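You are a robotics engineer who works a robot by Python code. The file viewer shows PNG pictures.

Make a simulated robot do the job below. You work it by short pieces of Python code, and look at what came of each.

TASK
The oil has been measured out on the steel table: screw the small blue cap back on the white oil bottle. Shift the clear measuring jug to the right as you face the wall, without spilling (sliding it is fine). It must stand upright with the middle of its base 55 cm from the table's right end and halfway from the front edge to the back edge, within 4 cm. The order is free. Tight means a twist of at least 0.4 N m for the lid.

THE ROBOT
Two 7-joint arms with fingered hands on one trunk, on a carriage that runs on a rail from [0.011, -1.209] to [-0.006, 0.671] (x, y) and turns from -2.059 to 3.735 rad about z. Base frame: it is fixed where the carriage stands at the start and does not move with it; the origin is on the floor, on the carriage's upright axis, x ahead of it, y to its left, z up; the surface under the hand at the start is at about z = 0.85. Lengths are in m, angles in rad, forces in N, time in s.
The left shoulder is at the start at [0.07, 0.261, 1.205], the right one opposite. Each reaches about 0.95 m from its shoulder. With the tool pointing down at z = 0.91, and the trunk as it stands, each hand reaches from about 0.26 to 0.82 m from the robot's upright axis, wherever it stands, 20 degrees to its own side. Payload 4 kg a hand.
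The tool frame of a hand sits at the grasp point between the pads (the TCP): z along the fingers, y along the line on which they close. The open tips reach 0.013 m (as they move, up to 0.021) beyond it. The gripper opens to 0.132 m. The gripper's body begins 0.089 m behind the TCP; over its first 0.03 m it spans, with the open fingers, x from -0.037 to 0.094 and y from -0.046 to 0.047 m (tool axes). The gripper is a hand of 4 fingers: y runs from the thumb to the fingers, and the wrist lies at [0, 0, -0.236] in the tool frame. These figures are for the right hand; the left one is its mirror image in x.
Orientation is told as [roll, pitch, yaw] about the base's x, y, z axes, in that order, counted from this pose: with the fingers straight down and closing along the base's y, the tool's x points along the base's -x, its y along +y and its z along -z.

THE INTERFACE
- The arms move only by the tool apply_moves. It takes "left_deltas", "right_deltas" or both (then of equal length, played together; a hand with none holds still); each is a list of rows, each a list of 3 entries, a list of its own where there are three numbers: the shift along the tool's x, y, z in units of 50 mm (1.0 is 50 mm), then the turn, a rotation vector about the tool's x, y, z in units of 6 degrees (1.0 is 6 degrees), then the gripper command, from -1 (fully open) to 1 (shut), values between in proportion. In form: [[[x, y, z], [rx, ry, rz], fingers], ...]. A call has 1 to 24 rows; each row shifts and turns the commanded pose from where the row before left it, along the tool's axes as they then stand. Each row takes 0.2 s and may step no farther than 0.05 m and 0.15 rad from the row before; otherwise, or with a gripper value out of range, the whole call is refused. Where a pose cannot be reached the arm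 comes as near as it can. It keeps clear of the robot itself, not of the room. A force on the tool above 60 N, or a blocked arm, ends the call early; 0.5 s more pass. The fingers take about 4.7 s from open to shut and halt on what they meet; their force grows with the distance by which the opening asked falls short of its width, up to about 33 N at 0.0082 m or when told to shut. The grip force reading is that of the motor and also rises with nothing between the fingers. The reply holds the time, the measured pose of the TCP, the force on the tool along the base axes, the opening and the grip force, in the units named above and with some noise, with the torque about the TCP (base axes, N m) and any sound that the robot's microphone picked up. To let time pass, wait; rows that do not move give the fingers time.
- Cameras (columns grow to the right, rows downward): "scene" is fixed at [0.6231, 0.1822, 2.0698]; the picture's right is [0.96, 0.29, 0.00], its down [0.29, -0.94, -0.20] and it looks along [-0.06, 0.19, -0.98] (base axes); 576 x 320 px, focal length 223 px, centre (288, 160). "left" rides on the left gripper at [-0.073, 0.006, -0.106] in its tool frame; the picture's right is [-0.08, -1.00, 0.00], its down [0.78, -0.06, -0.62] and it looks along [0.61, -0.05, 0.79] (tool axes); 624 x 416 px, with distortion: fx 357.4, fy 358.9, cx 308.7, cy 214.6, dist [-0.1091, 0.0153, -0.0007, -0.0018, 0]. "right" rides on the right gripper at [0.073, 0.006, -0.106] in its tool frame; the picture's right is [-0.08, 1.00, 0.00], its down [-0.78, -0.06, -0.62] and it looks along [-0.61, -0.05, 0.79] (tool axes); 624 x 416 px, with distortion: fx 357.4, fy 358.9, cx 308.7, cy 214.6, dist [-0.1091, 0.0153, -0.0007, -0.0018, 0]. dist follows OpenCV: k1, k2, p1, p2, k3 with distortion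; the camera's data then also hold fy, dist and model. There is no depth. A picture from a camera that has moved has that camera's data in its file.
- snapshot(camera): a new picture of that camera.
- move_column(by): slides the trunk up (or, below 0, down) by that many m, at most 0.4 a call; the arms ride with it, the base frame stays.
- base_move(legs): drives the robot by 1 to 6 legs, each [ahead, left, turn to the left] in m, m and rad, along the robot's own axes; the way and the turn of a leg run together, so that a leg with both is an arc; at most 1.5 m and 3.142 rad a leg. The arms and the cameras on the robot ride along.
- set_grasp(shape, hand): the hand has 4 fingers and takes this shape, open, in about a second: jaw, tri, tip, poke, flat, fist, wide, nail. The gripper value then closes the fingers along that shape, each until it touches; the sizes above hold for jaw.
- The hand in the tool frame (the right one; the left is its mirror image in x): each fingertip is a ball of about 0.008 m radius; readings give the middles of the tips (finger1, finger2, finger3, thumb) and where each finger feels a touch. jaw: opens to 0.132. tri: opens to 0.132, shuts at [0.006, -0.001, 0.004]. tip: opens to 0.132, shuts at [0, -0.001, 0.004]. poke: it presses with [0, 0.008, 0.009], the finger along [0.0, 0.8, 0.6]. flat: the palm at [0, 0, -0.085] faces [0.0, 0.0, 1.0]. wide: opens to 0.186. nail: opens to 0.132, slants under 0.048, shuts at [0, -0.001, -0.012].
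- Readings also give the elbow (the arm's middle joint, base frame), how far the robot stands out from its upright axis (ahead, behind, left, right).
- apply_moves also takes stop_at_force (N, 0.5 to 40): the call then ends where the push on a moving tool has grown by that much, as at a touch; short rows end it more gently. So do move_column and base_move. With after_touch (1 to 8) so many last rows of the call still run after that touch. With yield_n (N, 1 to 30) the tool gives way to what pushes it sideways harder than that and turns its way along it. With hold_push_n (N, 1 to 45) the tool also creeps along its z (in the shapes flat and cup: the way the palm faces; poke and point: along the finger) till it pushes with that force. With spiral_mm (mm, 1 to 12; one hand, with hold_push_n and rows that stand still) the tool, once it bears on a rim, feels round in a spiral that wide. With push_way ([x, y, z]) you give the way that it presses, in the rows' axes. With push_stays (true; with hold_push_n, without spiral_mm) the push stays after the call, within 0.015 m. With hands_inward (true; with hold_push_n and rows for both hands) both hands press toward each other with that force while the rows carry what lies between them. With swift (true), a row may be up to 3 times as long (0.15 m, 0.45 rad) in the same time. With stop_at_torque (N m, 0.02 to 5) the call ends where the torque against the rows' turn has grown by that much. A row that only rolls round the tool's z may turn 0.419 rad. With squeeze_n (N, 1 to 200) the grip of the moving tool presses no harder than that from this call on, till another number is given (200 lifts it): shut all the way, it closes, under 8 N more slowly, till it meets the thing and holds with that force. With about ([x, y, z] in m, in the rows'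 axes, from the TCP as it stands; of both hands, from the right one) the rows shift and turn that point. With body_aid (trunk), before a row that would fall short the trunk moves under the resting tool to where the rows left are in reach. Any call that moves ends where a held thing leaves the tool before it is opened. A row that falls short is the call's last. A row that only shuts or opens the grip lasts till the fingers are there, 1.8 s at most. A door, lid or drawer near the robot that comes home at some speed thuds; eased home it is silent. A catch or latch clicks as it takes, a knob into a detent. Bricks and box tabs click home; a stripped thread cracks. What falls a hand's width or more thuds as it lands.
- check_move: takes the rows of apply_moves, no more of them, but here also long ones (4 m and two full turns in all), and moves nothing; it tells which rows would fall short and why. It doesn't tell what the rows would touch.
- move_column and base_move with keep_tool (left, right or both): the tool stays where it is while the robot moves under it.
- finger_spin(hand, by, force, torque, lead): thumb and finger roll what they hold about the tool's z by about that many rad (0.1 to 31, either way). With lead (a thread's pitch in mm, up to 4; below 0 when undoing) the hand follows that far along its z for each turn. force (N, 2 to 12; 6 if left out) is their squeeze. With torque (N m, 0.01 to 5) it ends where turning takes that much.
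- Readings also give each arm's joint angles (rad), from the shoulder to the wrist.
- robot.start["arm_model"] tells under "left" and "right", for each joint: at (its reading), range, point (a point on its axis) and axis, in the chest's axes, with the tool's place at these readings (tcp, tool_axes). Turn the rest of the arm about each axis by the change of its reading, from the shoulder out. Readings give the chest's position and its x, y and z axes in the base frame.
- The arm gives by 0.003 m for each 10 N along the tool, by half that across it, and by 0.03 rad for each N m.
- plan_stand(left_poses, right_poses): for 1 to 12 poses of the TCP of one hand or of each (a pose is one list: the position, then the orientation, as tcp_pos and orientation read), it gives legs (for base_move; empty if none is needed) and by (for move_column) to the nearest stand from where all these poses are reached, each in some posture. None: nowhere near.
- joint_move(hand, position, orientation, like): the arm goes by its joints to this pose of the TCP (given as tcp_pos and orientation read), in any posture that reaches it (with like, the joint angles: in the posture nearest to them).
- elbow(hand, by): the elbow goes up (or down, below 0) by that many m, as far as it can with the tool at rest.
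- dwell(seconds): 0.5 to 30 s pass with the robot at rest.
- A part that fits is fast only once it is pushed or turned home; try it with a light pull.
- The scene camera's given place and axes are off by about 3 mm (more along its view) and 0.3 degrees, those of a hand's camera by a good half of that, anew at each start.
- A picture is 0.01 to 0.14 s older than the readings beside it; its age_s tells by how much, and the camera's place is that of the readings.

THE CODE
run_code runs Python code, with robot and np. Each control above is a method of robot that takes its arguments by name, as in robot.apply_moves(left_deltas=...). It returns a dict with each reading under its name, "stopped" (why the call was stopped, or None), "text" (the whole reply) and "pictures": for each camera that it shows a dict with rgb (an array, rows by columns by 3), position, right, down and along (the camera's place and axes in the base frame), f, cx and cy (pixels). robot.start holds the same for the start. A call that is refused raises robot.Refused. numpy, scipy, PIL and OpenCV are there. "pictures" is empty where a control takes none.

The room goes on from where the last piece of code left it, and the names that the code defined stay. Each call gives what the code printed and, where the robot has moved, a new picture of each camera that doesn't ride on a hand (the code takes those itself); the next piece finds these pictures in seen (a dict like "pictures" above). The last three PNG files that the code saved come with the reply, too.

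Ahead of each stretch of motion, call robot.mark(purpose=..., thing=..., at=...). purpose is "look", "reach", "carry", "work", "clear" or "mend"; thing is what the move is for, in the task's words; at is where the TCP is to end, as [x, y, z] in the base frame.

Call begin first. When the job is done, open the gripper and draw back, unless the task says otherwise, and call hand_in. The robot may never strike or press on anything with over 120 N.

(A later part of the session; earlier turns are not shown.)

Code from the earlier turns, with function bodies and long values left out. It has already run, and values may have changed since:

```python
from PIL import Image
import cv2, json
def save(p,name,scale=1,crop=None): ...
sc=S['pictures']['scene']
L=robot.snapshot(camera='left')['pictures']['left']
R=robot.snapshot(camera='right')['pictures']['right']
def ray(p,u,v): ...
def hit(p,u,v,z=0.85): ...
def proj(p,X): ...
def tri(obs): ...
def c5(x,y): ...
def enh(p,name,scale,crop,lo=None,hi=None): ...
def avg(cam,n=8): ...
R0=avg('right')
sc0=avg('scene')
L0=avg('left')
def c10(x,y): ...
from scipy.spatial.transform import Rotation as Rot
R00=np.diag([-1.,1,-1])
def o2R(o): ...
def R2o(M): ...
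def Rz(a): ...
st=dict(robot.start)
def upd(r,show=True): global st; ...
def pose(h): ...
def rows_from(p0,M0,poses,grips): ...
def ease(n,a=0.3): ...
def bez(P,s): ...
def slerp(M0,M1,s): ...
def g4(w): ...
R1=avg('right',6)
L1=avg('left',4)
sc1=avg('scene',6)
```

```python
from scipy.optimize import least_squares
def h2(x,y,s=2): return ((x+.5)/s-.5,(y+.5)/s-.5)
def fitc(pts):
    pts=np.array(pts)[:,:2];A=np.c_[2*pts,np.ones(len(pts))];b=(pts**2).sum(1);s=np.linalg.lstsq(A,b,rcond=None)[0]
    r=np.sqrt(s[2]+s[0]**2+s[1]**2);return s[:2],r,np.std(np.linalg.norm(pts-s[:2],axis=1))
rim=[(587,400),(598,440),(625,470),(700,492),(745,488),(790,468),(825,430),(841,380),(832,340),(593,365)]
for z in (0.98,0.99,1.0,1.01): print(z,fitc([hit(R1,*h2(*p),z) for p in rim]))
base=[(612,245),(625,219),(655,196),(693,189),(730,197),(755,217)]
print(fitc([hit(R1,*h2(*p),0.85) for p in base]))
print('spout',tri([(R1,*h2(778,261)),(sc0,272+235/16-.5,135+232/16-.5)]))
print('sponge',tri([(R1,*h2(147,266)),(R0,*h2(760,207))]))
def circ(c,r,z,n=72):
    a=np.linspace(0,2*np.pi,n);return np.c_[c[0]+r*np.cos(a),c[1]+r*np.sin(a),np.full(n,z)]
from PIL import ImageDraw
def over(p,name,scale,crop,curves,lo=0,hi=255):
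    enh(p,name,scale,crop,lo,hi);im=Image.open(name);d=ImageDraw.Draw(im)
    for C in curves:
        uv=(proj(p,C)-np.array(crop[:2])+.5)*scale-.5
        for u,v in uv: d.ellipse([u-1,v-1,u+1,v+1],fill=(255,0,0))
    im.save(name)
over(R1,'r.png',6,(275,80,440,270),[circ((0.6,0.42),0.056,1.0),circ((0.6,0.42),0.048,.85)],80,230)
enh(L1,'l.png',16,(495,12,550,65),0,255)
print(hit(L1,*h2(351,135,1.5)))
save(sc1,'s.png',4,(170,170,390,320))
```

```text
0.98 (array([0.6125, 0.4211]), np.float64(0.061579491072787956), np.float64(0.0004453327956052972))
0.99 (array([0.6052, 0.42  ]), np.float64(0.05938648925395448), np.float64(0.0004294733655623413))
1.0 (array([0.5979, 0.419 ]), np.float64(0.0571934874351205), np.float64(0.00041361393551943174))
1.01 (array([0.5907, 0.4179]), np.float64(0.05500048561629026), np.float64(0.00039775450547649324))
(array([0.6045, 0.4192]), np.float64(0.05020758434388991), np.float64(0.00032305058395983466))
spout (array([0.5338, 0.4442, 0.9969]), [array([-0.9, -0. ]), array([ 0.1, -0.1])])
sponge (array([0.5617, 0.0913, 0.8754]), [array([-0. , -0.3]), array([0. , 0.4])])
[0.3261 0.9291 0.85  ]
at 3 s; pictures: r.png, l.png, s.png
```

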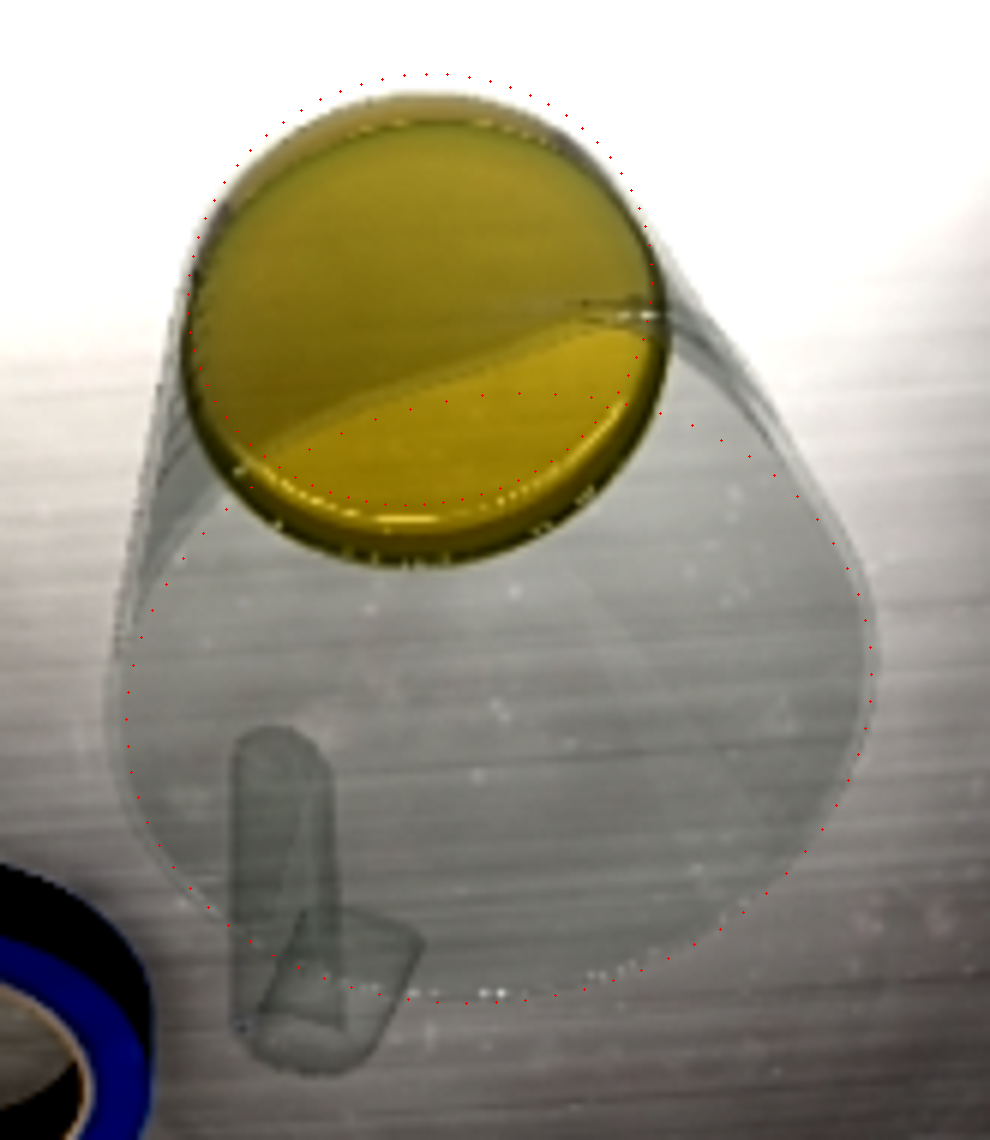

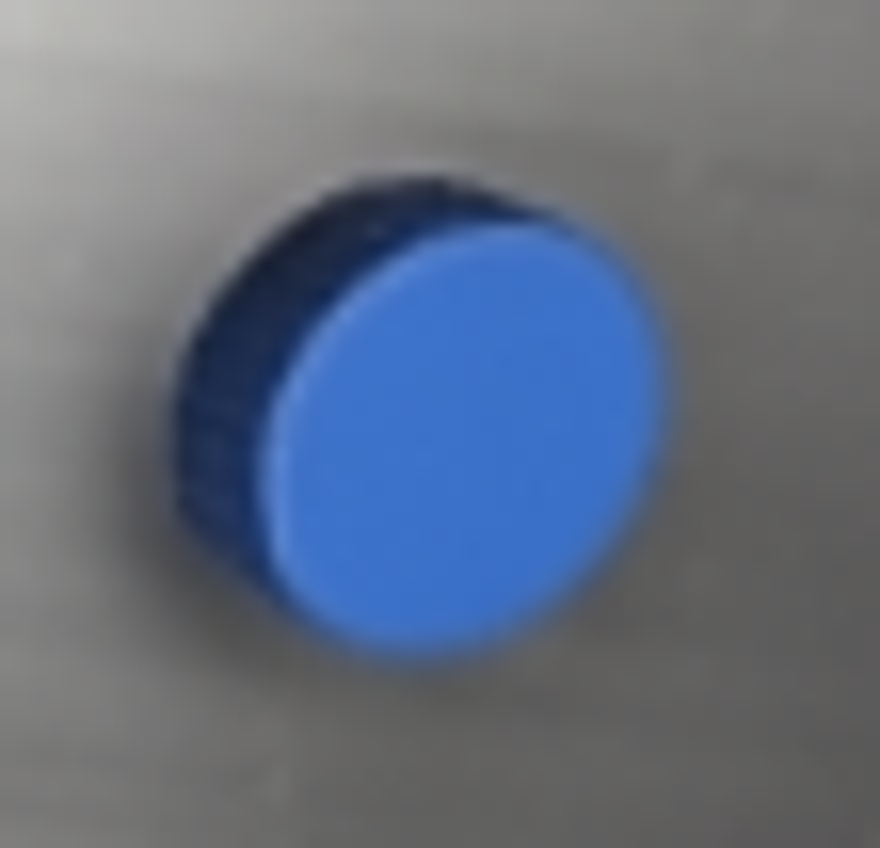

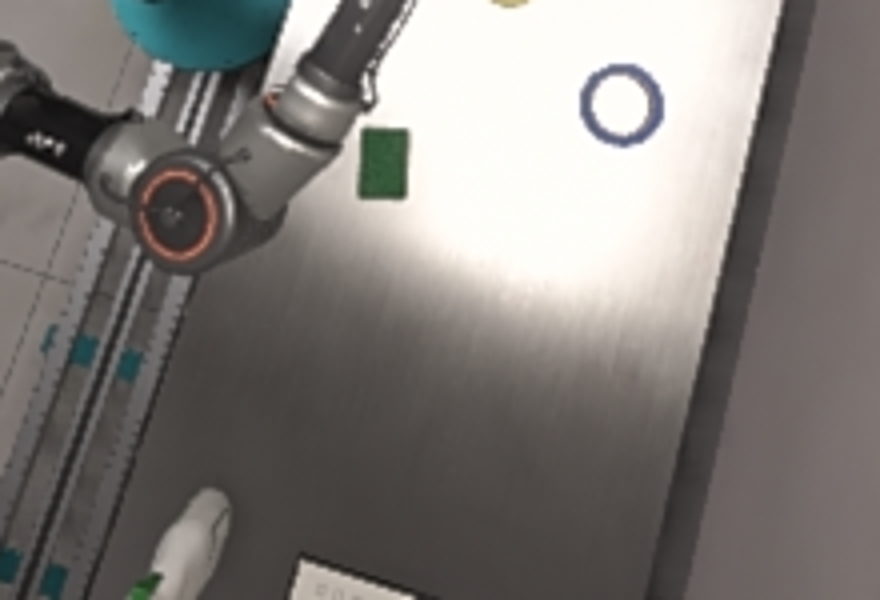

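```python
def cr(x,y,s,o): return (o[0]+(x+.5)/s-.5,o[1]+(y+.5)/s-.5)
print('cap top',tri([(L1,*cr(466,442,16,(495,12))),(L0,*cr(381,115,12,(180,0)))]))
top1=[(262,480),(285,600),(340,648),(420,662),(520,630),(610,545),(668,400),(640,290),(580,232),(510,220),(400,252),(310,340)]
top0=[(214,90),(232,190),(300,260),(400,290),(480,262),(525,205),(545,120),(530,45),(230,5)]
bot1=[(172,440),(190,340),(250,248),(330,188),(400,172),(180,510)]
bot0=[(580,100),(572,45),(553,3),(565,175)]
for z in (0.86,0.865,0.87):
    print(z,fitc([hit(L1,*cr(*p,16,(495,12)),z) for p in top1]),fitc([hit(L0,*cr(*p,12,(180,0)),z) for p in top0]))
for z in (0.845,0.85,0.855):
    print(z,fitc([hit(L1,*cr(*p,16,(495,12)),z) for p in bot1]+[hit(L0,*cr(*p,12,(180,0)),z) for p in bot0]))
J=np.array([0.603,0.4197]); yawJ=np.arctan2(0.4197-0.4442,0.603-0.5338);print(yawJ)
p0,M0=pose('right');MJ=o2R([0,0,yawJ])
s=ease(10)
P=bez([p0,[J[0],J[1],1.13],[J[0],J[1],1.10],[J[0],J[1],0.975]],s)
Ms=slerp(M0,MJ,np.minimum(1,s*1.5))
rowsA=rows_from(p0,M0,list(zip(P,Ms)),-1)
print(np.array(P))
T=np.array([0.655,-0.105])
ext=rows_from(P[-1],MJ,[(np.r_[J,1.01],MJ),(np.r_[T,1.01],MJ),(np.r_[T,0.975],MJ)],-1)
print(robot.check_move(right_deltas=rowsA+ext))
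```

```text
cap top (array([0.4256, 0.5816, 0.8627]), [array([ 0.1, -0.1]), array([-0. ,  0.2])])
0.86 (array([0.4249, 0.5802]), np.float64(0.016047790554921088), np.float64(0.00016730804210400227)) (array([0.4257, 0.5826]), np.float64(0.01580371022859127), np.float64(0.0002284231739015999))
0.865 (array([0.4256, 0.5832]), np.float64(0.015867356660661837), np.float64(0.0001654269082822819)) (array([0.4264, 0.5814]), np.float64(0.015626180345101798), np.float64(0.00022585719800961482))
0.87 (array([0.4263, 0.5862]), np.float64(0.015686922766421876), np.float64(0.00016354577446057702)) (array([0.4271, 0.5803]), np.float64(0.015448650461618172), np.float64(0.00022329122211770587))
0.845 (array([0.426 , 0.5815]), np.float64(0.015273644500975092), np.float64(0.00022283975092573857))
0.85 (array([0.4261, 0.5822]), np.float64(0.016804452613399603), np.float64(0.00021152777341632017))
0.855 (array([0.4263, 0.583 ]), np.float64(0.018415606377109667), np.float64(0.00047968901640945674))
-0.3402749324092022
[[0.4897 0.3856 1.1531]
 [0.5112 0.392  1.148 ]
 [0.54   0.4007 1.139 ]
 [0.5678 0.4091 1.1245]
 [0.5888 0.4154 1.1008]
 [0.5988 0.4184 1.0702]
 [0.6021 0.4194 1.0378]
 [0.6029 0.4197 1.0064]
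 [0.603  0.4197 0.9834]
 [0.603  0.4197 0.975 ]]
{'stopped': None, 'text': 'every row is in reach\nright fingertips at the last pose, as now bent (base frame): [[0.656, -0.029, 0.97], [0.677, -0.036, 0.97], [0.699, -0.044, 0.97], [0.627, -0.177, 0.971]]', 'every row is in reach': '', 'right fingertips at the last pose, as now bent (base frame)': [[0.656, -0.029, 0.97], [0.677, -0.036, 0.97], [0.699, -0.044, 0.97], [0.627, -0.177, 0.971]], 'pictures': {}}
at 3 s; pictures: scene
```

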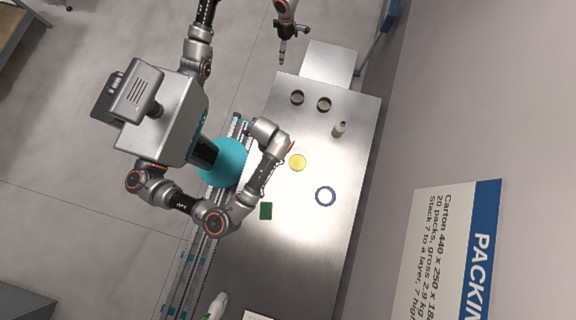

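```python
def brief(r,hs=('left','right')):
    upd(r,False);print('t',r.get('time_s'),'stopped',r['stopped'])
    known=('time_s','stands out','chest axes','trunk travel')
    for ln in r['text'].split('\n'):
        if ln.startswith(known): continue
        if ln.startswith(('left','right')) and not ln.startswith(tuple(hs)): continue
        print(' ',ln)
    return r
robot.mark(purpose='reach',thing='clear measuring jug',at=[J[0],J[1],0.976])
brief(robot.set_grasp(shape='wide',hand='right'),['right'])
p0,M0=pose('right')
s=ease(10)
P=bez([p0,[J[0],J[1],1.13],[J[0],J[1],1.10],[J[0],J[1],0.976]],s)
rowsA=rows_from(p0,M0,list(zip(P,slerp(M0,MJ,np.minimum(1,s*1.5)))),-0.62)
brief(robot.apply_moves(right_deltas=rowsA),['right'])
R2=avg('right',3);save(R2,'r.png',2)
```

```text
t 3.7 stopped None
  right_tcp_pos: [0.4791, 0.3824, 1.1557]
  right_orientation: [0.0, 0.001, 0.002]
  right_contact_force: [-0.9, -0.2, -0.7]
  right_wrist_torque: [0.02, 0.01, -0.04]
  right_opening: 0.1847
  right_grip_force: 0.0
  right_shape: wide
  right_fingertips: [[0.0228, 0.1018, -0.0125], [0.0001, 0.1021, -0.0123], [-0.0229, 0.102, -0.012], [0.0004, -0.1014, -0.0147]]
  right_joint angles: [1.794, 0.176, -1.353, 1.424, -1.384, 1.852, 2.869]
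  right_elbow: [0.4307, 0.0665, 1.2896]
  robot x, y, heading: [-0.0014, 0.3649, 0.0]
  chest position: [-0.0029, 0.366, 1.2044]
t 6.0 stopped None
  right_tcp_pos: [0.6055, 0.4207, 0.9763]
  right_orientation: [-0.001, -0.002, -0.341]
  right_contact_force: [0.2, -0.9, 0.3]
  right_wrist_torque: [0.03, 0.01, 0.01]
  right_opening: 0.1458
  right_grip_force: 0.1
  right_shape: wide
  right_fingertips: [[0.0228, 0.0831, -0.0004], [-0.0004, 0.0832, -0.0004], [-0.0234, 0.0828, 0.0003], [0.0, -0.0852, -0.002]]
  right_joint angles: [1.627, 0.007, -1.662, 0.958, -1.477, 1.529, 2.859]
  right_elbow: [0.4409, 0.1318, 1.2218]
  right joints allow a turn about the tool's z of: [0.175, -5.76]
  robot x, y, heading: [-0.0014, 0.3649, 0.0]
  chest position: [-0.0029, 0.3661, 1.2042]
at 6 s; pictures: scene, r.png
```

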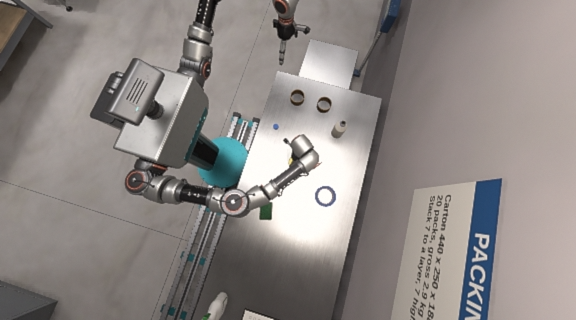

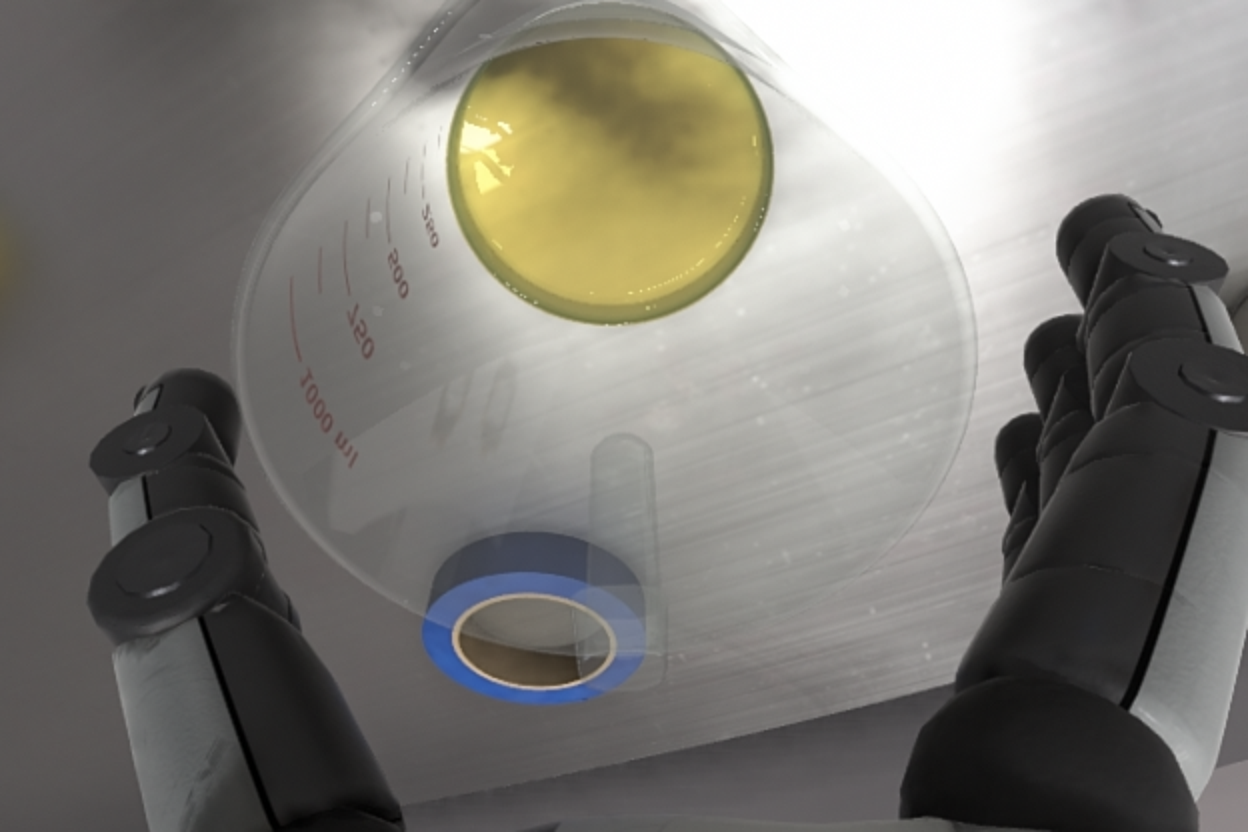

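```python
rim2=[(232,350),(245,440),(300,535),(380,597),(250,245),(976,340),(965,420),(925,510),(860,575),(950,230)]
for z in (0.985,0.99,0.995,1.0): print(z,fitc([hit(R2,*h2(*p),z) for p in rim2]))
Z=[[0,0,0],[0,0,0]]
robot.mark(purpose='reach',thing='clear measuring jug',at=[J[0],J[1],0.976])
brief(robot.apply_moves(right_deltas=[Z+[0.1]]*2,squeeze_n=18),['right'])
R3=avg('right',2);save(R3,'r.png',1.5)
```

```text
0.985 (array([0.6097, 0.4178]), np.float64(0.0643999642262087), np.float64(0.00045708561990202054))
0.99 (array([0.606 , 0.4196]), np.float64(0.0610803784413514), np.float64(0.0004335245054741022))
0.995 (array([0.6023, 0.4214]), np.float64(0.05776079265649495), np.float64(0.00040996339104614366))
1.0 (array([0.5985, 0.4231]), np.float64(0.054441206871643576), np.float64(0.00038640227661820603))
t 7.6 stopped None
  right_tcp_pos: [0.6042, 0.4197, 0.9773]
  right_orientation: [-0.001, -0.002, -0.341]
  right_contact_force: [-0.9, -0.1, 0.8]
  right_mean force: [-0.03, -0.26, 0.49]
  right_wrist_torque: [0.02, 0.01, 0.0]
  right_opening: 0.1108
  right_grip_force: 17.3
  right_shape: wide
  right_fingertips: [[0.0229, 0.059, 0.005], [0.0005, 0.0619, 0.0059], [-0.0231, 0.0575, 0.0055], [-0.0007, -0.0728, 0.0028]]
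  right_touch: [[0.0211, 0.0541, 0.0047], [-0.001, 0.0569, 0.0046], [-0.022, 0.052, 0.0052], [0.0009, -0.0605, -0.0185]]
  right_joint angles: [1.628, 0.009, -1.66, 0.96, -1.477, 1.529, 2.859]
  right_elbow: [0.4424, 0.1344, 1.223]
  right joints allow a turn about the tool's z of: [0.175, -5.76]
  robot x, y, heading: [-0.0014, 0.3649, 0.0]
  chest position: [-0.003, 0.366, 1.2042]
at 8 s; pictures: scene, r.png
```

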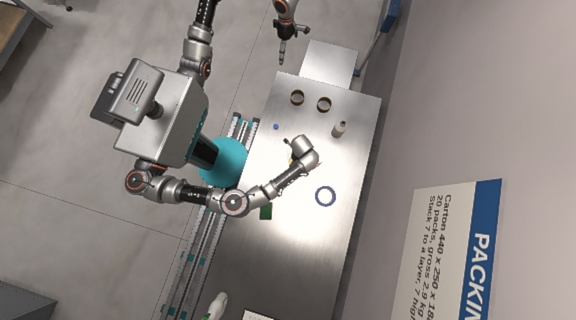

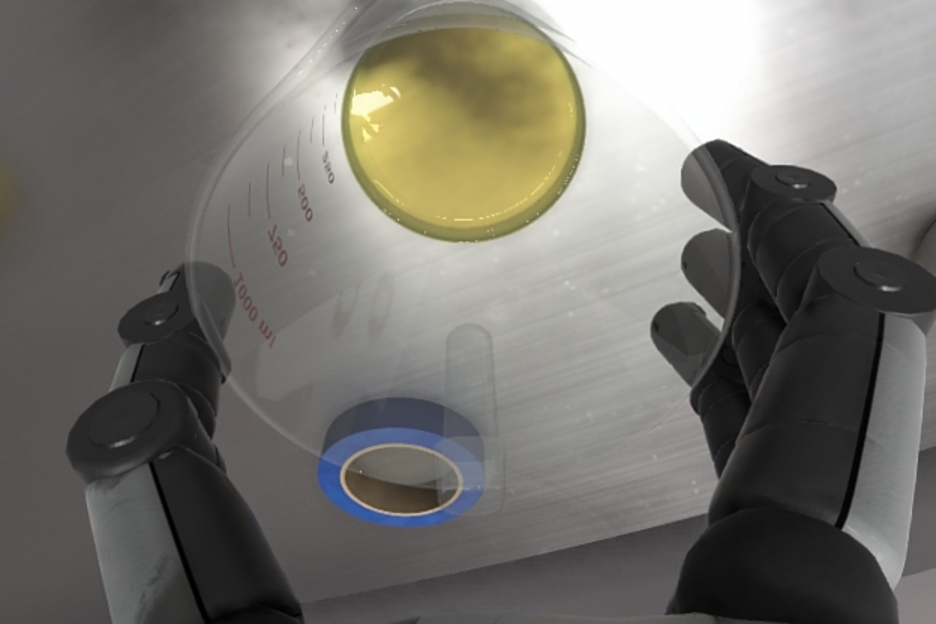

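```python
T=np.array([0.653,-0.106])
robot.mark(purpose='carry',thing='clear measuring jug',at=[T[0],T[1],0.977])
p0,M0=pose('right');zJ=p0[2]
P=[p0+np.array([0,0,0.018])*k for k in ease(4)]
brief(robot.apply_moves(right_deltas=rows_from(p0,M0,[(q,M0) for q in P],0.1)),['right'])
R4=avg('right',2);save(R4,'r.png',1.5)
```

```text
t 8.7 stopped None
  right_tcp_pos: [0.6055, 0.4185, 0.9922]
  right_orientation: [-0.001, 0.0, -0.341]
  right_contact_force: [-0.3, -0.1, -2.6]
  right_wrist_torque: [-0.01, 0.02, -0.02]
  right_opening: 0.1103
  right_grip_force: 18.0
  right_shape: wide
  right_fingertips: [[0.0229, 0.059, 0.005], [0.0005, 0.0619, 0.0059], [-0.0231, 0.0575, 0.0055], [-0.0007, -0.0728, 0.0028]]
  right_touch: [[0.0202, 0.0548, 0.0044], [-0.0004, 0.0576, 0.0054], [-0.0231, 0.0519, 0.0044], [0.0013, -0.0608, -0.0183]]
  right_joint angles: [1.651, 0.012, -1.649, 0.963, -1.464, 1.552, 2.859]
  right_elbow: [0.4393, 0.1313, 1.2346]
  right joints allow a turn about the tool's z of: [0.175, -5.76]
  robot x, y, heading: [-0.0014, 0.3649, 0.0]
  chest position: [-0.0025, 0.3663, 1.2042]
at 9 s; pictures: scene, r.png
```

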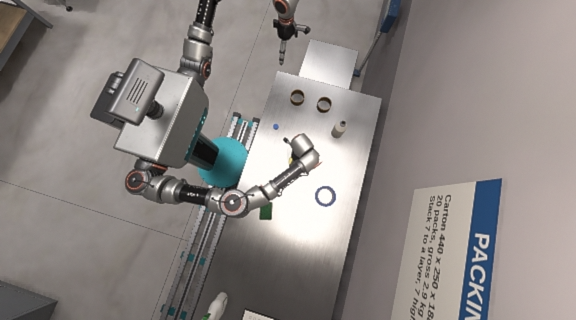

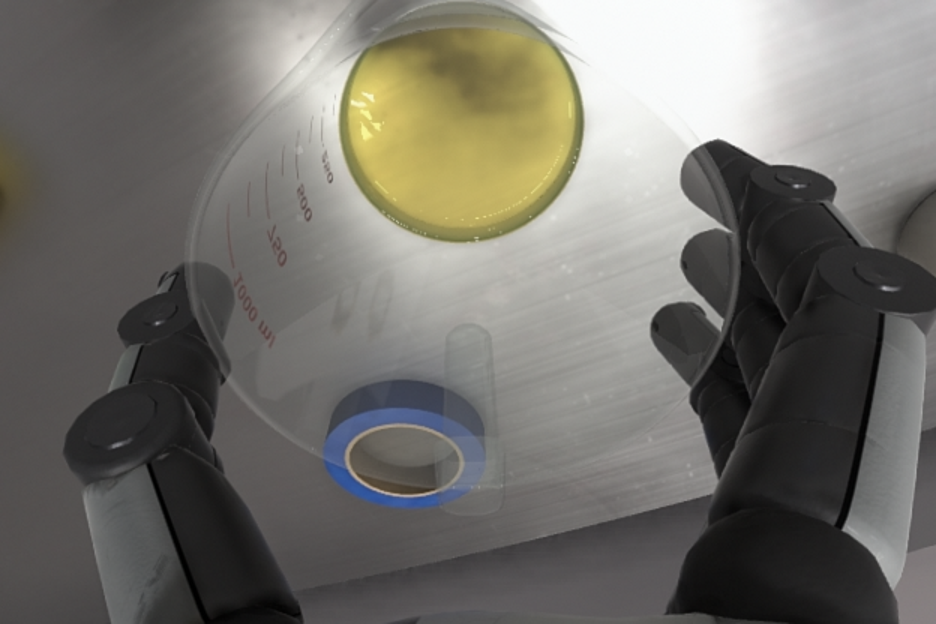

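```python
p0,M0=pose('right')
s=ease(20,0.35)
P=bez([p0,[0.635,0.33,1.025],[0.66,0.05,1.025],[T[0],T[1],0.992]],s)
brief(robot.apply_moves(right_deltas=rows_from(p0,M0,[(q,MJ) for q in P],0.1)),['right'])
R5=avg('right',6);save(R5,'r.png',2)
```

```text
t 13.2 stopped None
  right_tcp_pos: [0.6508, -0.1048, 0.992]
  right_orientation: [0.001, 0.0, -0.341]
  right_contact_force: [-0.5, 0.2, -2.7]
  right_wrist_torque: [0.01, 0.02, -0.05]
  right_opening: 0.1087
  right_grip_force: 18.1
  right_shape: wide
  right_fingertips: [[0.0227, 0.0572, 0.0067], [-0.0006, 0.0606, 0.0052], [-0.0231, 0.0564, 0.0056], [-0.0006, -0.0739, 0.0022]]
  right_touch: [[0.0213, 0.0519, 0.0047], [-0.0006, 0.0549, 0.0042], [-0.0215, 0.0512, 0.0056], [0.0005, -0.0622, -0.0192]]
  right_joint angles: [1.653, 0.894, -1.658, 0.983, -1.515, 1.576, 1.997]
  right_elbow: [0.3229, -0.1633, 1.226]
  right joints allow a turn about the tool's z of: [0.873, -4.887]
  robot x, y, heading: [-0.0014, 0.3649, 0.0]
  chest position: [-0.0047, 0.3664, 1.2057]
at 13 s; pictures: scene, r.png
```

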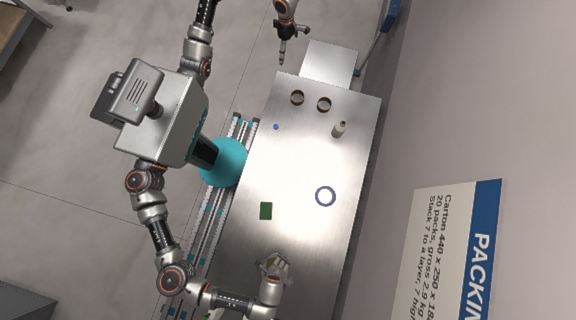

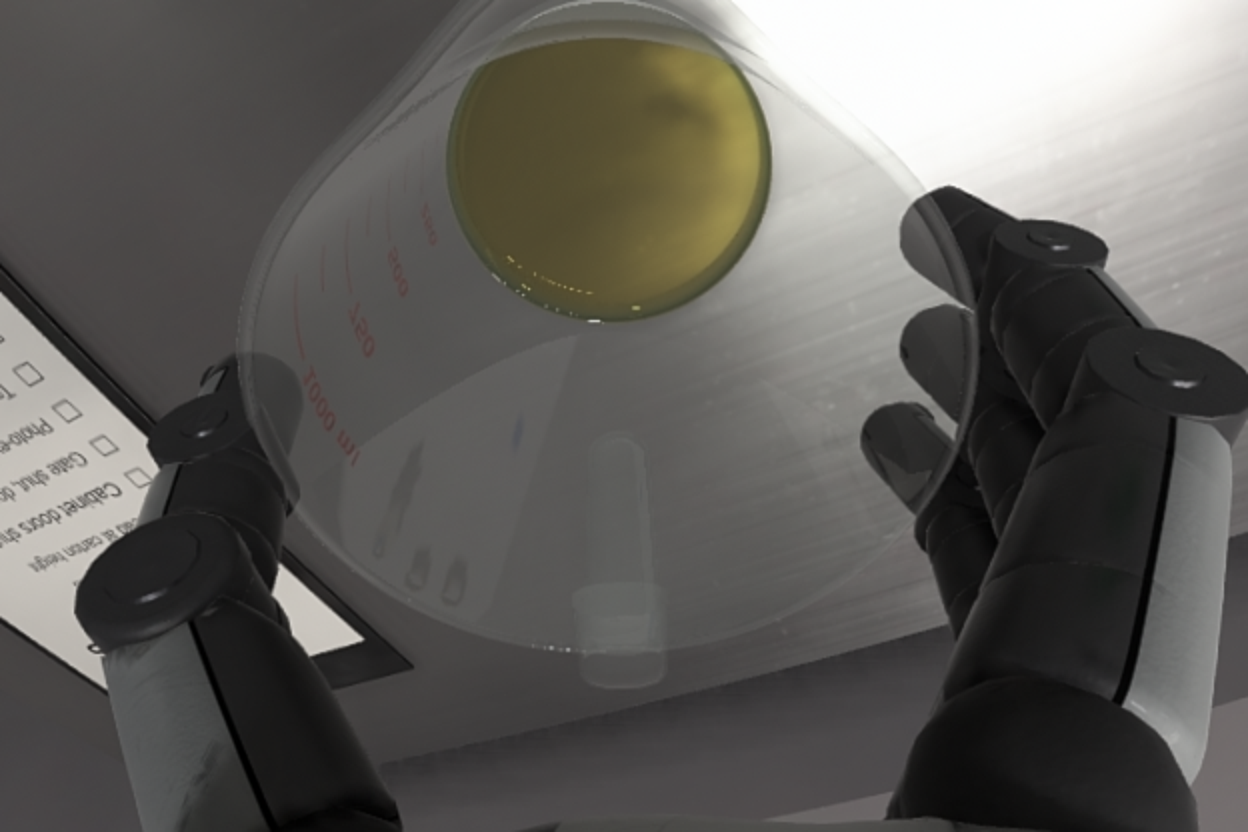

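```python
p0,M0=pose('right')
P=[p0+(np.array([T[0],T[1],0.9745])-p0)*k for k in (0.3,0.55,0.75,0.9,1.0)]
brief(robot.apply_moves(right_deltas=rows_from(p0,M0,[(q,M0) for q in P],0.1),stop_at_force=3.0),['right'])
```

```text
t 14.8 stopped stopped in row 5 (right hand): the force on the tool changed by as much as was asked; the commanded pose now lies on the row's line, as far along as the tool got
  right_tcp_pos: [0.652, -0.1049, 0.9765]
  right_orientation: [0.001, -0.002, -0.341]
  right_contact_force: [-0.6, 0.1, -1.7]
  right_wrist_torque: [0.08, 0.02, 0.0]
  right_opening: 0.1087
  right_grip_force: 17.7
  right_shape: wide
  right_fingertips: [[0.0227, 0.0572, 0.0067], [-0.0006, 0.0606, 0.0052], [-0.0231, 0.0564, 0.0056], [-0.0006, -0.0739, 0.0022]]
  right_touch: [[0.0208, 0.0522, 0.0052], [-0.0003, 0.0559, 0.0048], [-0.0216, 0.0506, 0.005], [0.0012, -0.062, -0.0188]]
  right_joint angles: [1.627, 0.888, -1.658, 0.97, -1.517, 1.552, 1.991]
  right_elbow: [0.3232, -0.1674, 1.2189]
  right joints allow a turn about the tool's z of: [0.873, -4.887]
  robot x, y, heading: [-0.0014, 0.3649, 0.0]
  chest position: [-0.005, 0.3665, 1.2057]
  stopped in row 5 (right hand): the force on the tool changed by as much as was asked; the commanded pose now lies on the row's line, as far along as the tool got
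at 15 s; pictures: scene
```

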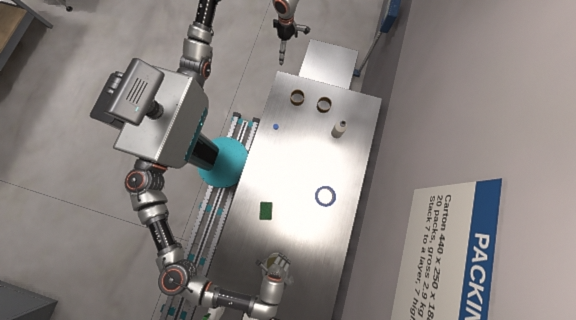

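```python
p0,M0=pose('right')
end=np.array([0.625,-0.07,1.10])
robot.mark(purpose='clear',thing='clear measuring jug',at=end.tolist())
P=bez([p0,p0+[0,0,0.06],p0+[0,0,0.10],end],ease(6))
brief(robot.apply_moves(right_deltas=[Z+[-0.62]]+rows_from(p0,M0,[(q,M0) for q in P],-0.62)),['right'])
R6=avg('right',8);save(R6,'r.png',2)
AM=robot.start['arm_model']
def fk(h,q):
    m=AM[h];Rm=np.eye(3);t=np.zeros(3);pts=[];axs=[]
    for i in range(7):
        a=np.array(m['axis'][i]);a/=np.linalg.norm(a);p=np.array(m['point'][i])
        pts.append(Rm@p+t);axs.append(Rm@a)
        Ri=Rot.from_rotvec(a*(q[i]-m['at'][i])).as_matrix()
        t=t+Rm@(p-Ri@p);Rm=Rm@Ri
    return Rm@np.array(m['tcp'])+t,Rm@np.array(m['tool_axes']).T,np.array(pts),np.array(axs)
def ik(h,q,p,M,chest,hd):
    q=np.array(q,float);C=Rz(hd);p=C.T@(p-chest);M=C.T@M;rg=np.array(AM[h]['range'])
    for it in range(60):
        x,N,pts,ax=fk(h,q);e=np.r_[p-x,0.3*Rot.from_matrix(M@N.T).as_rotvec()]
        if np.linalg.norm(e)<1e-5: break
        Jm=np.r_[np.cross(ax,x-pts).T,0.3*ax.T]
        q=np.clip(q+Jm.T@np.linalg.solve(Jm@Jm.T+1e-4*np.eye(6),e),rg[:,0],rg[:,1])
    return q,np.linalg.norm(e),C@pts[3]+chest,C@pts[5]+chest
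print(fk('right',st['right_joint angles'])[0]+st['chest position'])
for j4 in (0.04,0.3,0.5,0.7,0.96):
    q=list(AM['left']['at']);q[3]=j4;pts=fk('left',q)[2];print(j4,np.linalg.norm(pts[5]-pts[1]))
```

```text
t 18.1 stopped None
  right_tcp_pos: [0.624, -0.0713, 1.1013]
  right_orientation: [-0.001, -0.004, -0.341]
  right_contact_force: [0.4, 0.9, 0.2]
  right_wrist_torque: [-0.02, -0.04, 0.02]
  right_opening: 0.1518
  right_grip_force: 0.1
  right_shape: wide
  right_fingertips: [[0.023, 0.0841, -0.0003], [0.0005, 0.0827, 0.0006], [-0.0228, 0.0831, 0.0004], [0.0004, -0.0849, -0.0015]]
  right_joint angles: [1.819, 0.902, -1.607, 1.1, -1.508, 1.777, 2.112]
  right_elbow: [0.3133, -0.1678, 1.2676]
  right joints allow a turn about the tool's z of: [0.873, -5.061]
  robot x, y, heading: [-0.0015, 0.3649, 0.0]
  chest position: [-0.005, 0.3666, 1.2057]
[ 0.6236 -0.0701  1.1022]
0.04 0.7059272206897638
0.3 0.6986495681478475
0.5 0.6850631128188329
0.7 0.6646766921641021
0.96 0.6283588742752229
at 18 s; pictures: scene, r.png
```

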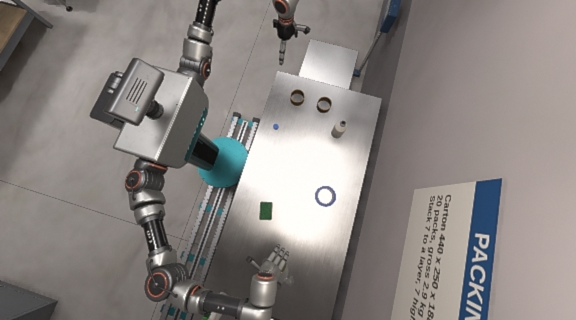

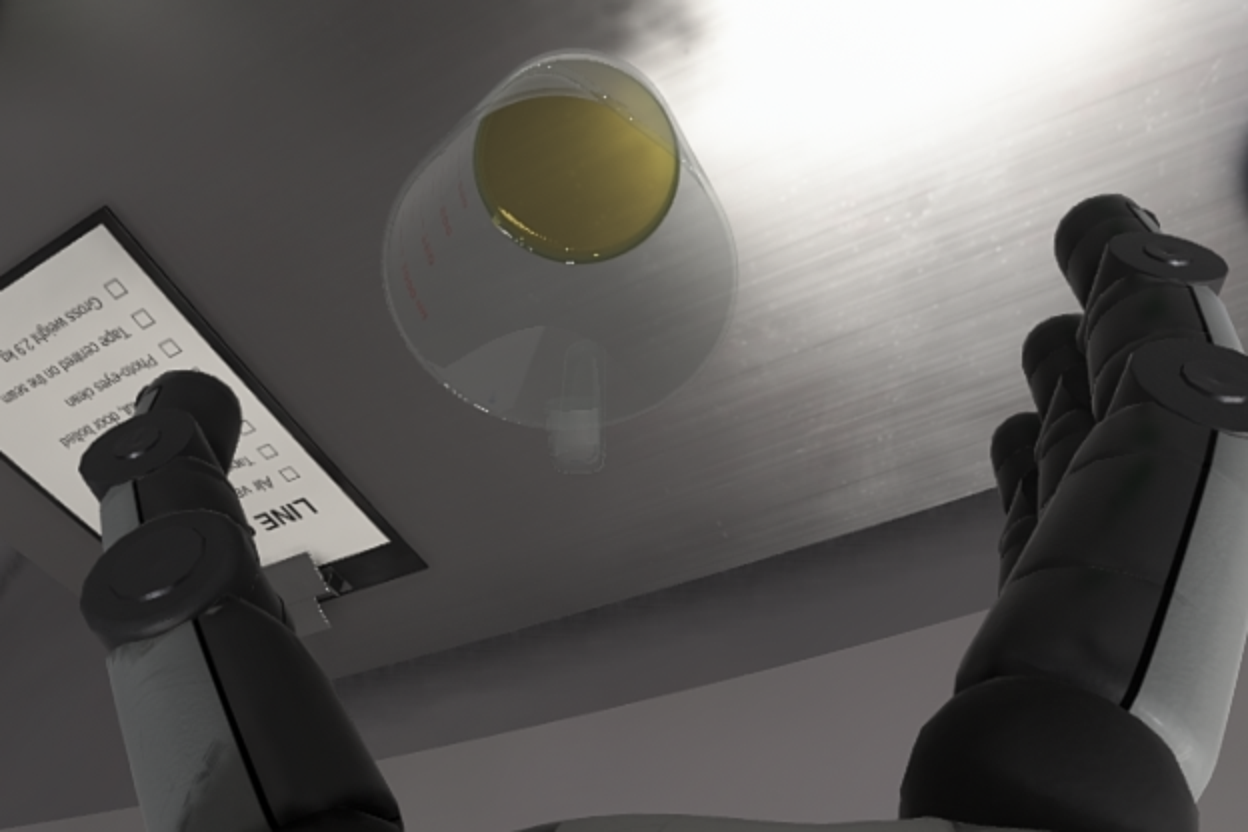

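```python
rim6=[(382,260),(395,325),(440,385),(500,417),(640,412),(700,365),(738,275),(728,215),(400,190)]
print(fitc([hit(R6,*h2(*p),0.994) for p in rim6]))
print([hit(R6,*h2(*p),0.849) for p in [(18,550),(70,597),(340,678),(990,490)]])
enh(R6,'r.png',8,(0,220,110,340),55,90)
def side(hd,tilt):
    z=np.array([np.cos(hd)*np.cos(tilt),np.sin(hd)*np.cos(tilt),-np.sin(tilt)]);y=np.array([np.sin(hd),-np.cos(hd),0]);return np.c_[np.cross(y,z),y,z]
B=np.array([0.767,0.659]);CAP=np.array([0.4257,0.5817])
def sideM(hd,pitch,roll):
    # pitch: pi/2 = fingers down ; roll about tool z
    return side(hd,pitch)@Rz(roll)
def simulate(by,hd,cz=1.205,verbose=True,H=0.15):
    chest=np.array([-0.006,by,cz]);c0=np.array(st['chest position'])
    pr=Rz(hd)@(pose('right')[0]-c0)+chest;pl=Rz(hd)@(pose('left')[0]-c0)+chest
    yr=-0.341+hd; roll0=(np.pi+H)-yr
    q=st['right_joint angles'];print('start',pr,pl,roll0)
    Mf=side(H,0.26);G=np.r_[B,0.912]
    P=bez([pr,[0.55,0.2,1.1],[0.58,0.30,1.08]],ease(20))+bez([[0.58,0.30,1.08],[0.6,0.62,1.08],G-Mf[:,2]*0.15,G],ease(24))
    for i,p in enumerate(P):
        k=min(1,(i+1)/38)
        M=sideM(H,np.pi/2+(0.26-np.pi/2)*np.clip((i-17)/21,0,1),roll0*(1-k))
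        q,e,el,wr=ik('right',q,p,M,chest,hd)
        if i%4==3: print(i,q,round(e,4),el,wr)
    q=st['left_joint angles']
    P=bez([pl,np.r_[CAP,1.1],np.r_[CAP,0.863]],ease(20))+bez([np.r_[CAP,0.863],np.r_[CAP,1.1],np.r_[B,1.1],np.r_[B,1.005]],ease(24))
    for i,p in enumerate(P):
        q,e,el,wr=ik('left',q,p,o2R([0,0,hd+(i+1)/44*4.2]),chest,hd)
        if i%4==3: print(i,q,round(e,4),el,wr)
simulate(0.60,-0.3)
```

```text
(array([ 0.6499, -0.1044]), np.float64(0.058935303766972556), np.float64(0.0007180339984147005))
[array([ 0.7332, -0.6533,  0.849 ]), array([ 0.7935, -0.6614,  0.849 ]), array([ 0.9793, -0.509 ,  0.849 ]), array([0.9762, 0.0632, 0.849 ])]
start [ 0.4655 -0.0042  1.1006] [0.532  0.9268 1.198 ] 3.932592653589793
3 [ 1.8074  0.8511 -1.5967  1.1283 -1.4943  1.775   1.7809] 0.0 [0.1571 0.0046 1.2673] [0.4807 0.0326 1.3366]
7 [ 1.7896  0.7308 -1.58    1.1663 -1.4738  1.7607  1.528 ] 0.0 [0.1954 0.0285 1.2695] [0.5111 0.1083 1.3348]
11 [ 1.7709  0.5833 -1.5654  1.1539 -1.4639  1.7439  1.2503] 0.0 [0.2381 0.0638 1.2704] [0.5409 0.186  1.3306]
15 [ 1.7507  0.4216 -1.5552  1.0967 -1.4645  1.7249  0.9406] 0.0 [0.2786 0.109  1.2687] [0.5681 0.2624 1.3226]
19 [ 1.7323  0.4173 -1.5267  1.2053 -1.5136  1.6082  0.6369] 0.0 [0.2805 0.11   1.2632] [0.551  0.2956 1.3145]
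23 [ 1.7203  0.4719 -1.5022  1.4627 -1.6485  1.4011  0.4344] 0.0 [0.2685 0.0937 1.2587] [0.4975 0.3307 1.2991]
27 [ 1.7287  0.3496 -1.5448  1.6305 -1.8964  1.2319  0.3692] 0.0 [0.295  0.1308 1.2626] [0.455  0.4221 1.2609]
31 [ 1.7322  0.1261 -1.6618  1.6674 -2.2548  1.1417  0.3561] 0.0 [0.3317 0.2056 1.2623] [0.4296 0.5163 1.1912]
35 [ 1.6686 -0.1389 -1.8532  1.506  -2.659   1.0872  0.3104] 0.0 [0.3555 0.3001 1.232 ] [0.4398 0.5889 1.0839]
39 [ 1.5899 -0.4014 -2.1535  1.0739 -2.8623  0.906   0.4378] 0.0129 [0.3521 0.3936 1.1941] [0.5037 0.6114 0.9874]
43 [ 1.4707 -0.4014 -2.1204  0.7906 -2.8623  0.7443  0.3369] 0.0689 [0.3486 0.3952 1.1555] [0.5561 0.5838 0.9696]
3 [-0.087   2.1981  0.2063  1.8523 -0.9444  1.4852 -0.8403] 0.0 [0.2738 1.0984 1.4254] [0.5136 0.8672 1.4154]
7 [-0.2773  2.4586  0.2979  2.0449 -0.8126  1.1429 -0.2376] 0.0 [0.31   1.0141 1.4803] [0.4777 0.7505 1.3628]
11 [-0.6995  2.5656  0.6856  2.0765 -1.0206  1.0284  0.5913] 0.0001 [0.4096 0.9396 1.4368] [0.4461 0.6479 1.2802]
15 [-1.1519  2.5656  0.9912  2.0064 -1.4117  1.0833  1.3334] 0.0448 [0.4833 0.9112 1.3222] [0.4456 0.6117 1.1836]
19 [-1.1519  2.5656  0.8835  1.9743 -1.5032  0.9431  1.7804] 0.1027 [0.4839 0.9128 1.3193] [0.4629 0.6281 1.1495]
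23 [-1.1519  2.5656  0.9536  1.9839 -1.4362  1.0335  2.1104] 0.0671 [0.4835 0.9117 1.3212] [0.4554 0.616  1.1725]
27 [-1.1508  2.5656  1.0941  1.8984 -1.3009  1.2447  2.2965] 0.0005 [0.4824 0.9101 1.3255] [0.4724 0.5926 1.2276]
31 [-1.0852  2.5238  1.0808  1.6559 -1.1894  1.3598  2.3836] 0.0 [0.4718 0.9277 1.3412] [0.5566 0.6113 1.2833]
35 [-1.1128  2.5632  1.0358  1.3074 -1.1297  1.426   2.4588] 0.0 [0.4782 0.913  1.3351] [0.656  0.6339 1.3007]
39 [-1.1519  2.5656  0.9175  0.9268 -1.0153  1.4129  2.5463] 0.0703 [0.4837 0.9123 1.3202] [0.7542 0.7185 1.3051]
43 [-1.1519  2.5656  0.7919  0.8629 -0.9075  1.3312  2.8515] 0.1034 [0.4843 0.9143 1.3169] [0.7729 0.7496 1.2895]
at 18 s; pictures: r.png
```

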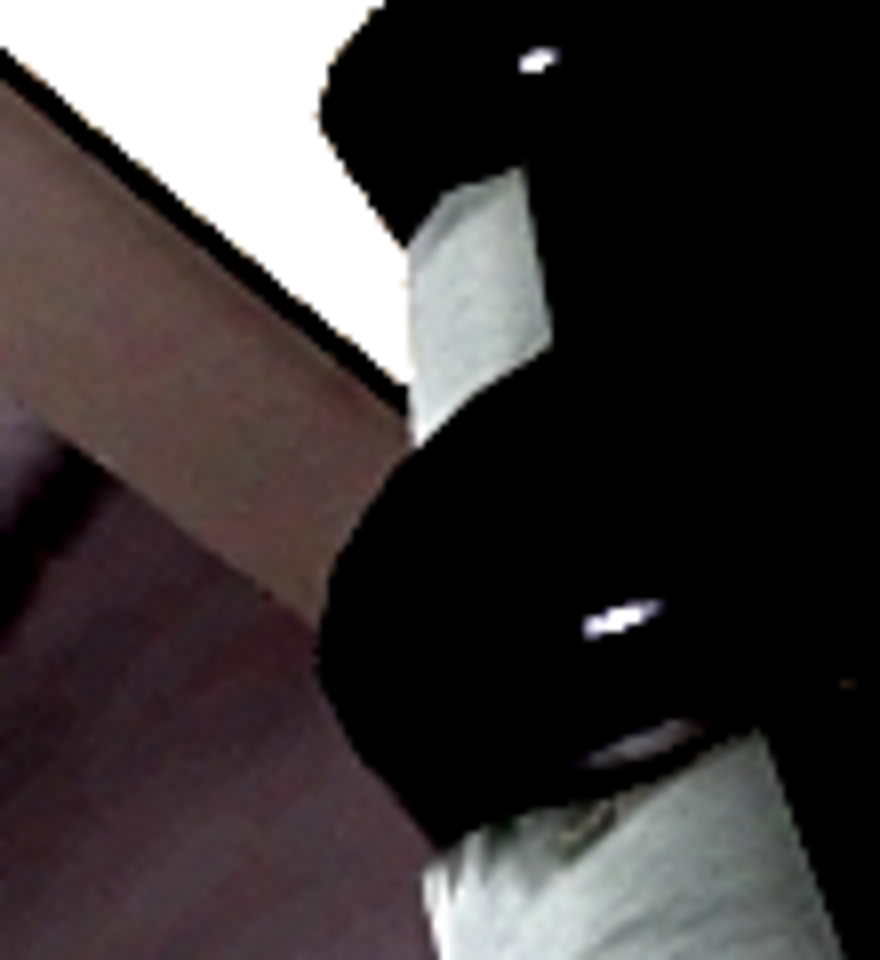

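```python
from scipy.optimize import minimize
def best(h,p,M,chest,hd,q0,free7=False):
    C=Rz(hd);p=C.T@(p-chest);M=C.T@M;rg=np.array(AM[h]['range'])
    def res(q):
        x,N,pts,ax=fk(h,q)
        er=np.cross(N[:,2],M[:,2]) if free7 else Rot.from_matrix(M@N.T).as_rotvec()
        m=np.minimum(q-rg[:,0],rg[:,1]-q)
        return np.r_[(p-x)*1000,er*300,np.maximum(0,0.7-m),0.05*(q-q0)]
    q=least_squares(res,np.clip(q0,rg[:,0]+.01,rg[:,1]-.01),bounds=(rg[:,0],rg[:,1]),max_nfev=80).x
    x,N,pts,ax=fk(h,q)
    return q,round(np.linalg.norm(p-x),4),round(np.minimum(q-rg[:,0],rg[:,1]-q).min(),2),C@pts[3]+chest
qr0=np.array([1.4,0.0,-1.6,0.8,-2.4,0.6,0.])
for q3 in (-1.6,1.6):
  for q5 in (-1.5,1.5):
    print(q3,q5,fk('left',[1.65,0.5,q3,0.9,q5,1.55,0])[0],fk('left',[1.65,0.5,q3,0.9,q5,1.55,0])[1][:,2])
for by,hd,cz in [(0.6,-0.3,1.205),(0.65,-0.33,1.205),(0.6,-0.25,1.205),(0.62,-0.3,1.13)]:
    chest=np.array([-0.006,by,cz]);print('stand',by,hd,cz)
    for H in (0.0,0.25,0.5):
        print(' R',H,*best('right',np.r_[B,0.912],side(H,0.26),chest,hd,qr0))
```

```text
-1.6 -1.5 [ 0.7152  0.2416 -0.19  ] [ 0.0567 -0.0476 -0.9973]
-1.6 1.5 [0.7345 0.3485 0.2864] [-0.0731 -0.0988  0.9924]
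1.6 -1.5 [0.368  0.8119 0.2459] [-0.1585  0.058   0.9857]
1.6 1.5 [ 0.5385  0.7779 -0.2108] [ 0.0269  0.0069 -0.9996]
stand 0.6 -0.3 1.205
 R 0.0 [ 1.4485 -0.4014 -1.9251  0.8702 -2.8623  0.885   0.1525] 0.0236 0.0 [0.3479 0.398  1.1538]
 R 0.25 [ 1.5117 -0.4014 -2.0784  0.8564 -2.8623  0.6279  0.2493] 0.0073 0.0 [0.3503 0.3953 1.1702]
 R 0.5 [ 0.8848 -0.2608 -0.8639  0.751  -2.482   0.2434 -1.7323] 0.0 0.14 [0.2929 0.3589 0.9966]
stand 0.65 -0.33 1.205
 R 0.0 [ 1.4756 -0.4014 -2.0234  0.8724 -2.8623  0.8618  0.249 ] 0.0101 0.0 [0.3427 0.4359 1.1598]
 R 0.25 [ 1.5889 -0.4014 -2.2309  0.9177 -2.8623  0.6084  0.4335] 0.0052 0.0 [0.3458 0.4315 1.1918]
 R 0.5 [ 0.9762 -0.1511 -1.0912  0.7828 -2.287   0.1905 -1.6556] 0.0 0.25 [0.2958 0.359  1.013 ]
stand 0.6 -0.25 1.205
 R 0.0 [ 1.4573 -0.4014 -1.9927  0.8551 -2.8623  0.9262  0.2328] 0.0121 0.0 [0.3578 0.4151 1.1547]
 R 0.25 [ 1.574  -0.4014 -2.2274  0.9188 -2.8623  0.6871  0.4467] 0.0036 0.0 [0.3619 0.4105 1.187 ]
 R 0.5 [ 0.8245 -0.2113 -0.7637  0.8638 -2.5931  0.3097 -1.7062] 0.0 0.19 [0.2927 0.3568 0.9774]
stand 0.62 -0.3 1.13
 R 0.0 [ 1.5465 -0.4014 -1.8872  0.8995 -2.8232  0.9471  0.1282] 0.0 0.0 [0.3511 0.4174 1.1122]
 R 0.25 [ 1.6274 -0.2987 -1.9925  1.0365 -2.8623  0.6948  0.2278] 0.0 0.0 [0.3566 0.3779 1.1369]
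 R 0.5 [ 1.0918 -0.1187 -1.0997  0.9871 -2.6138  0.4104 -1.2065] 0.0 0.25 [0.3221 0.3204 0.9737]
at 18 s; pictures: none, as the robot has not moved
```

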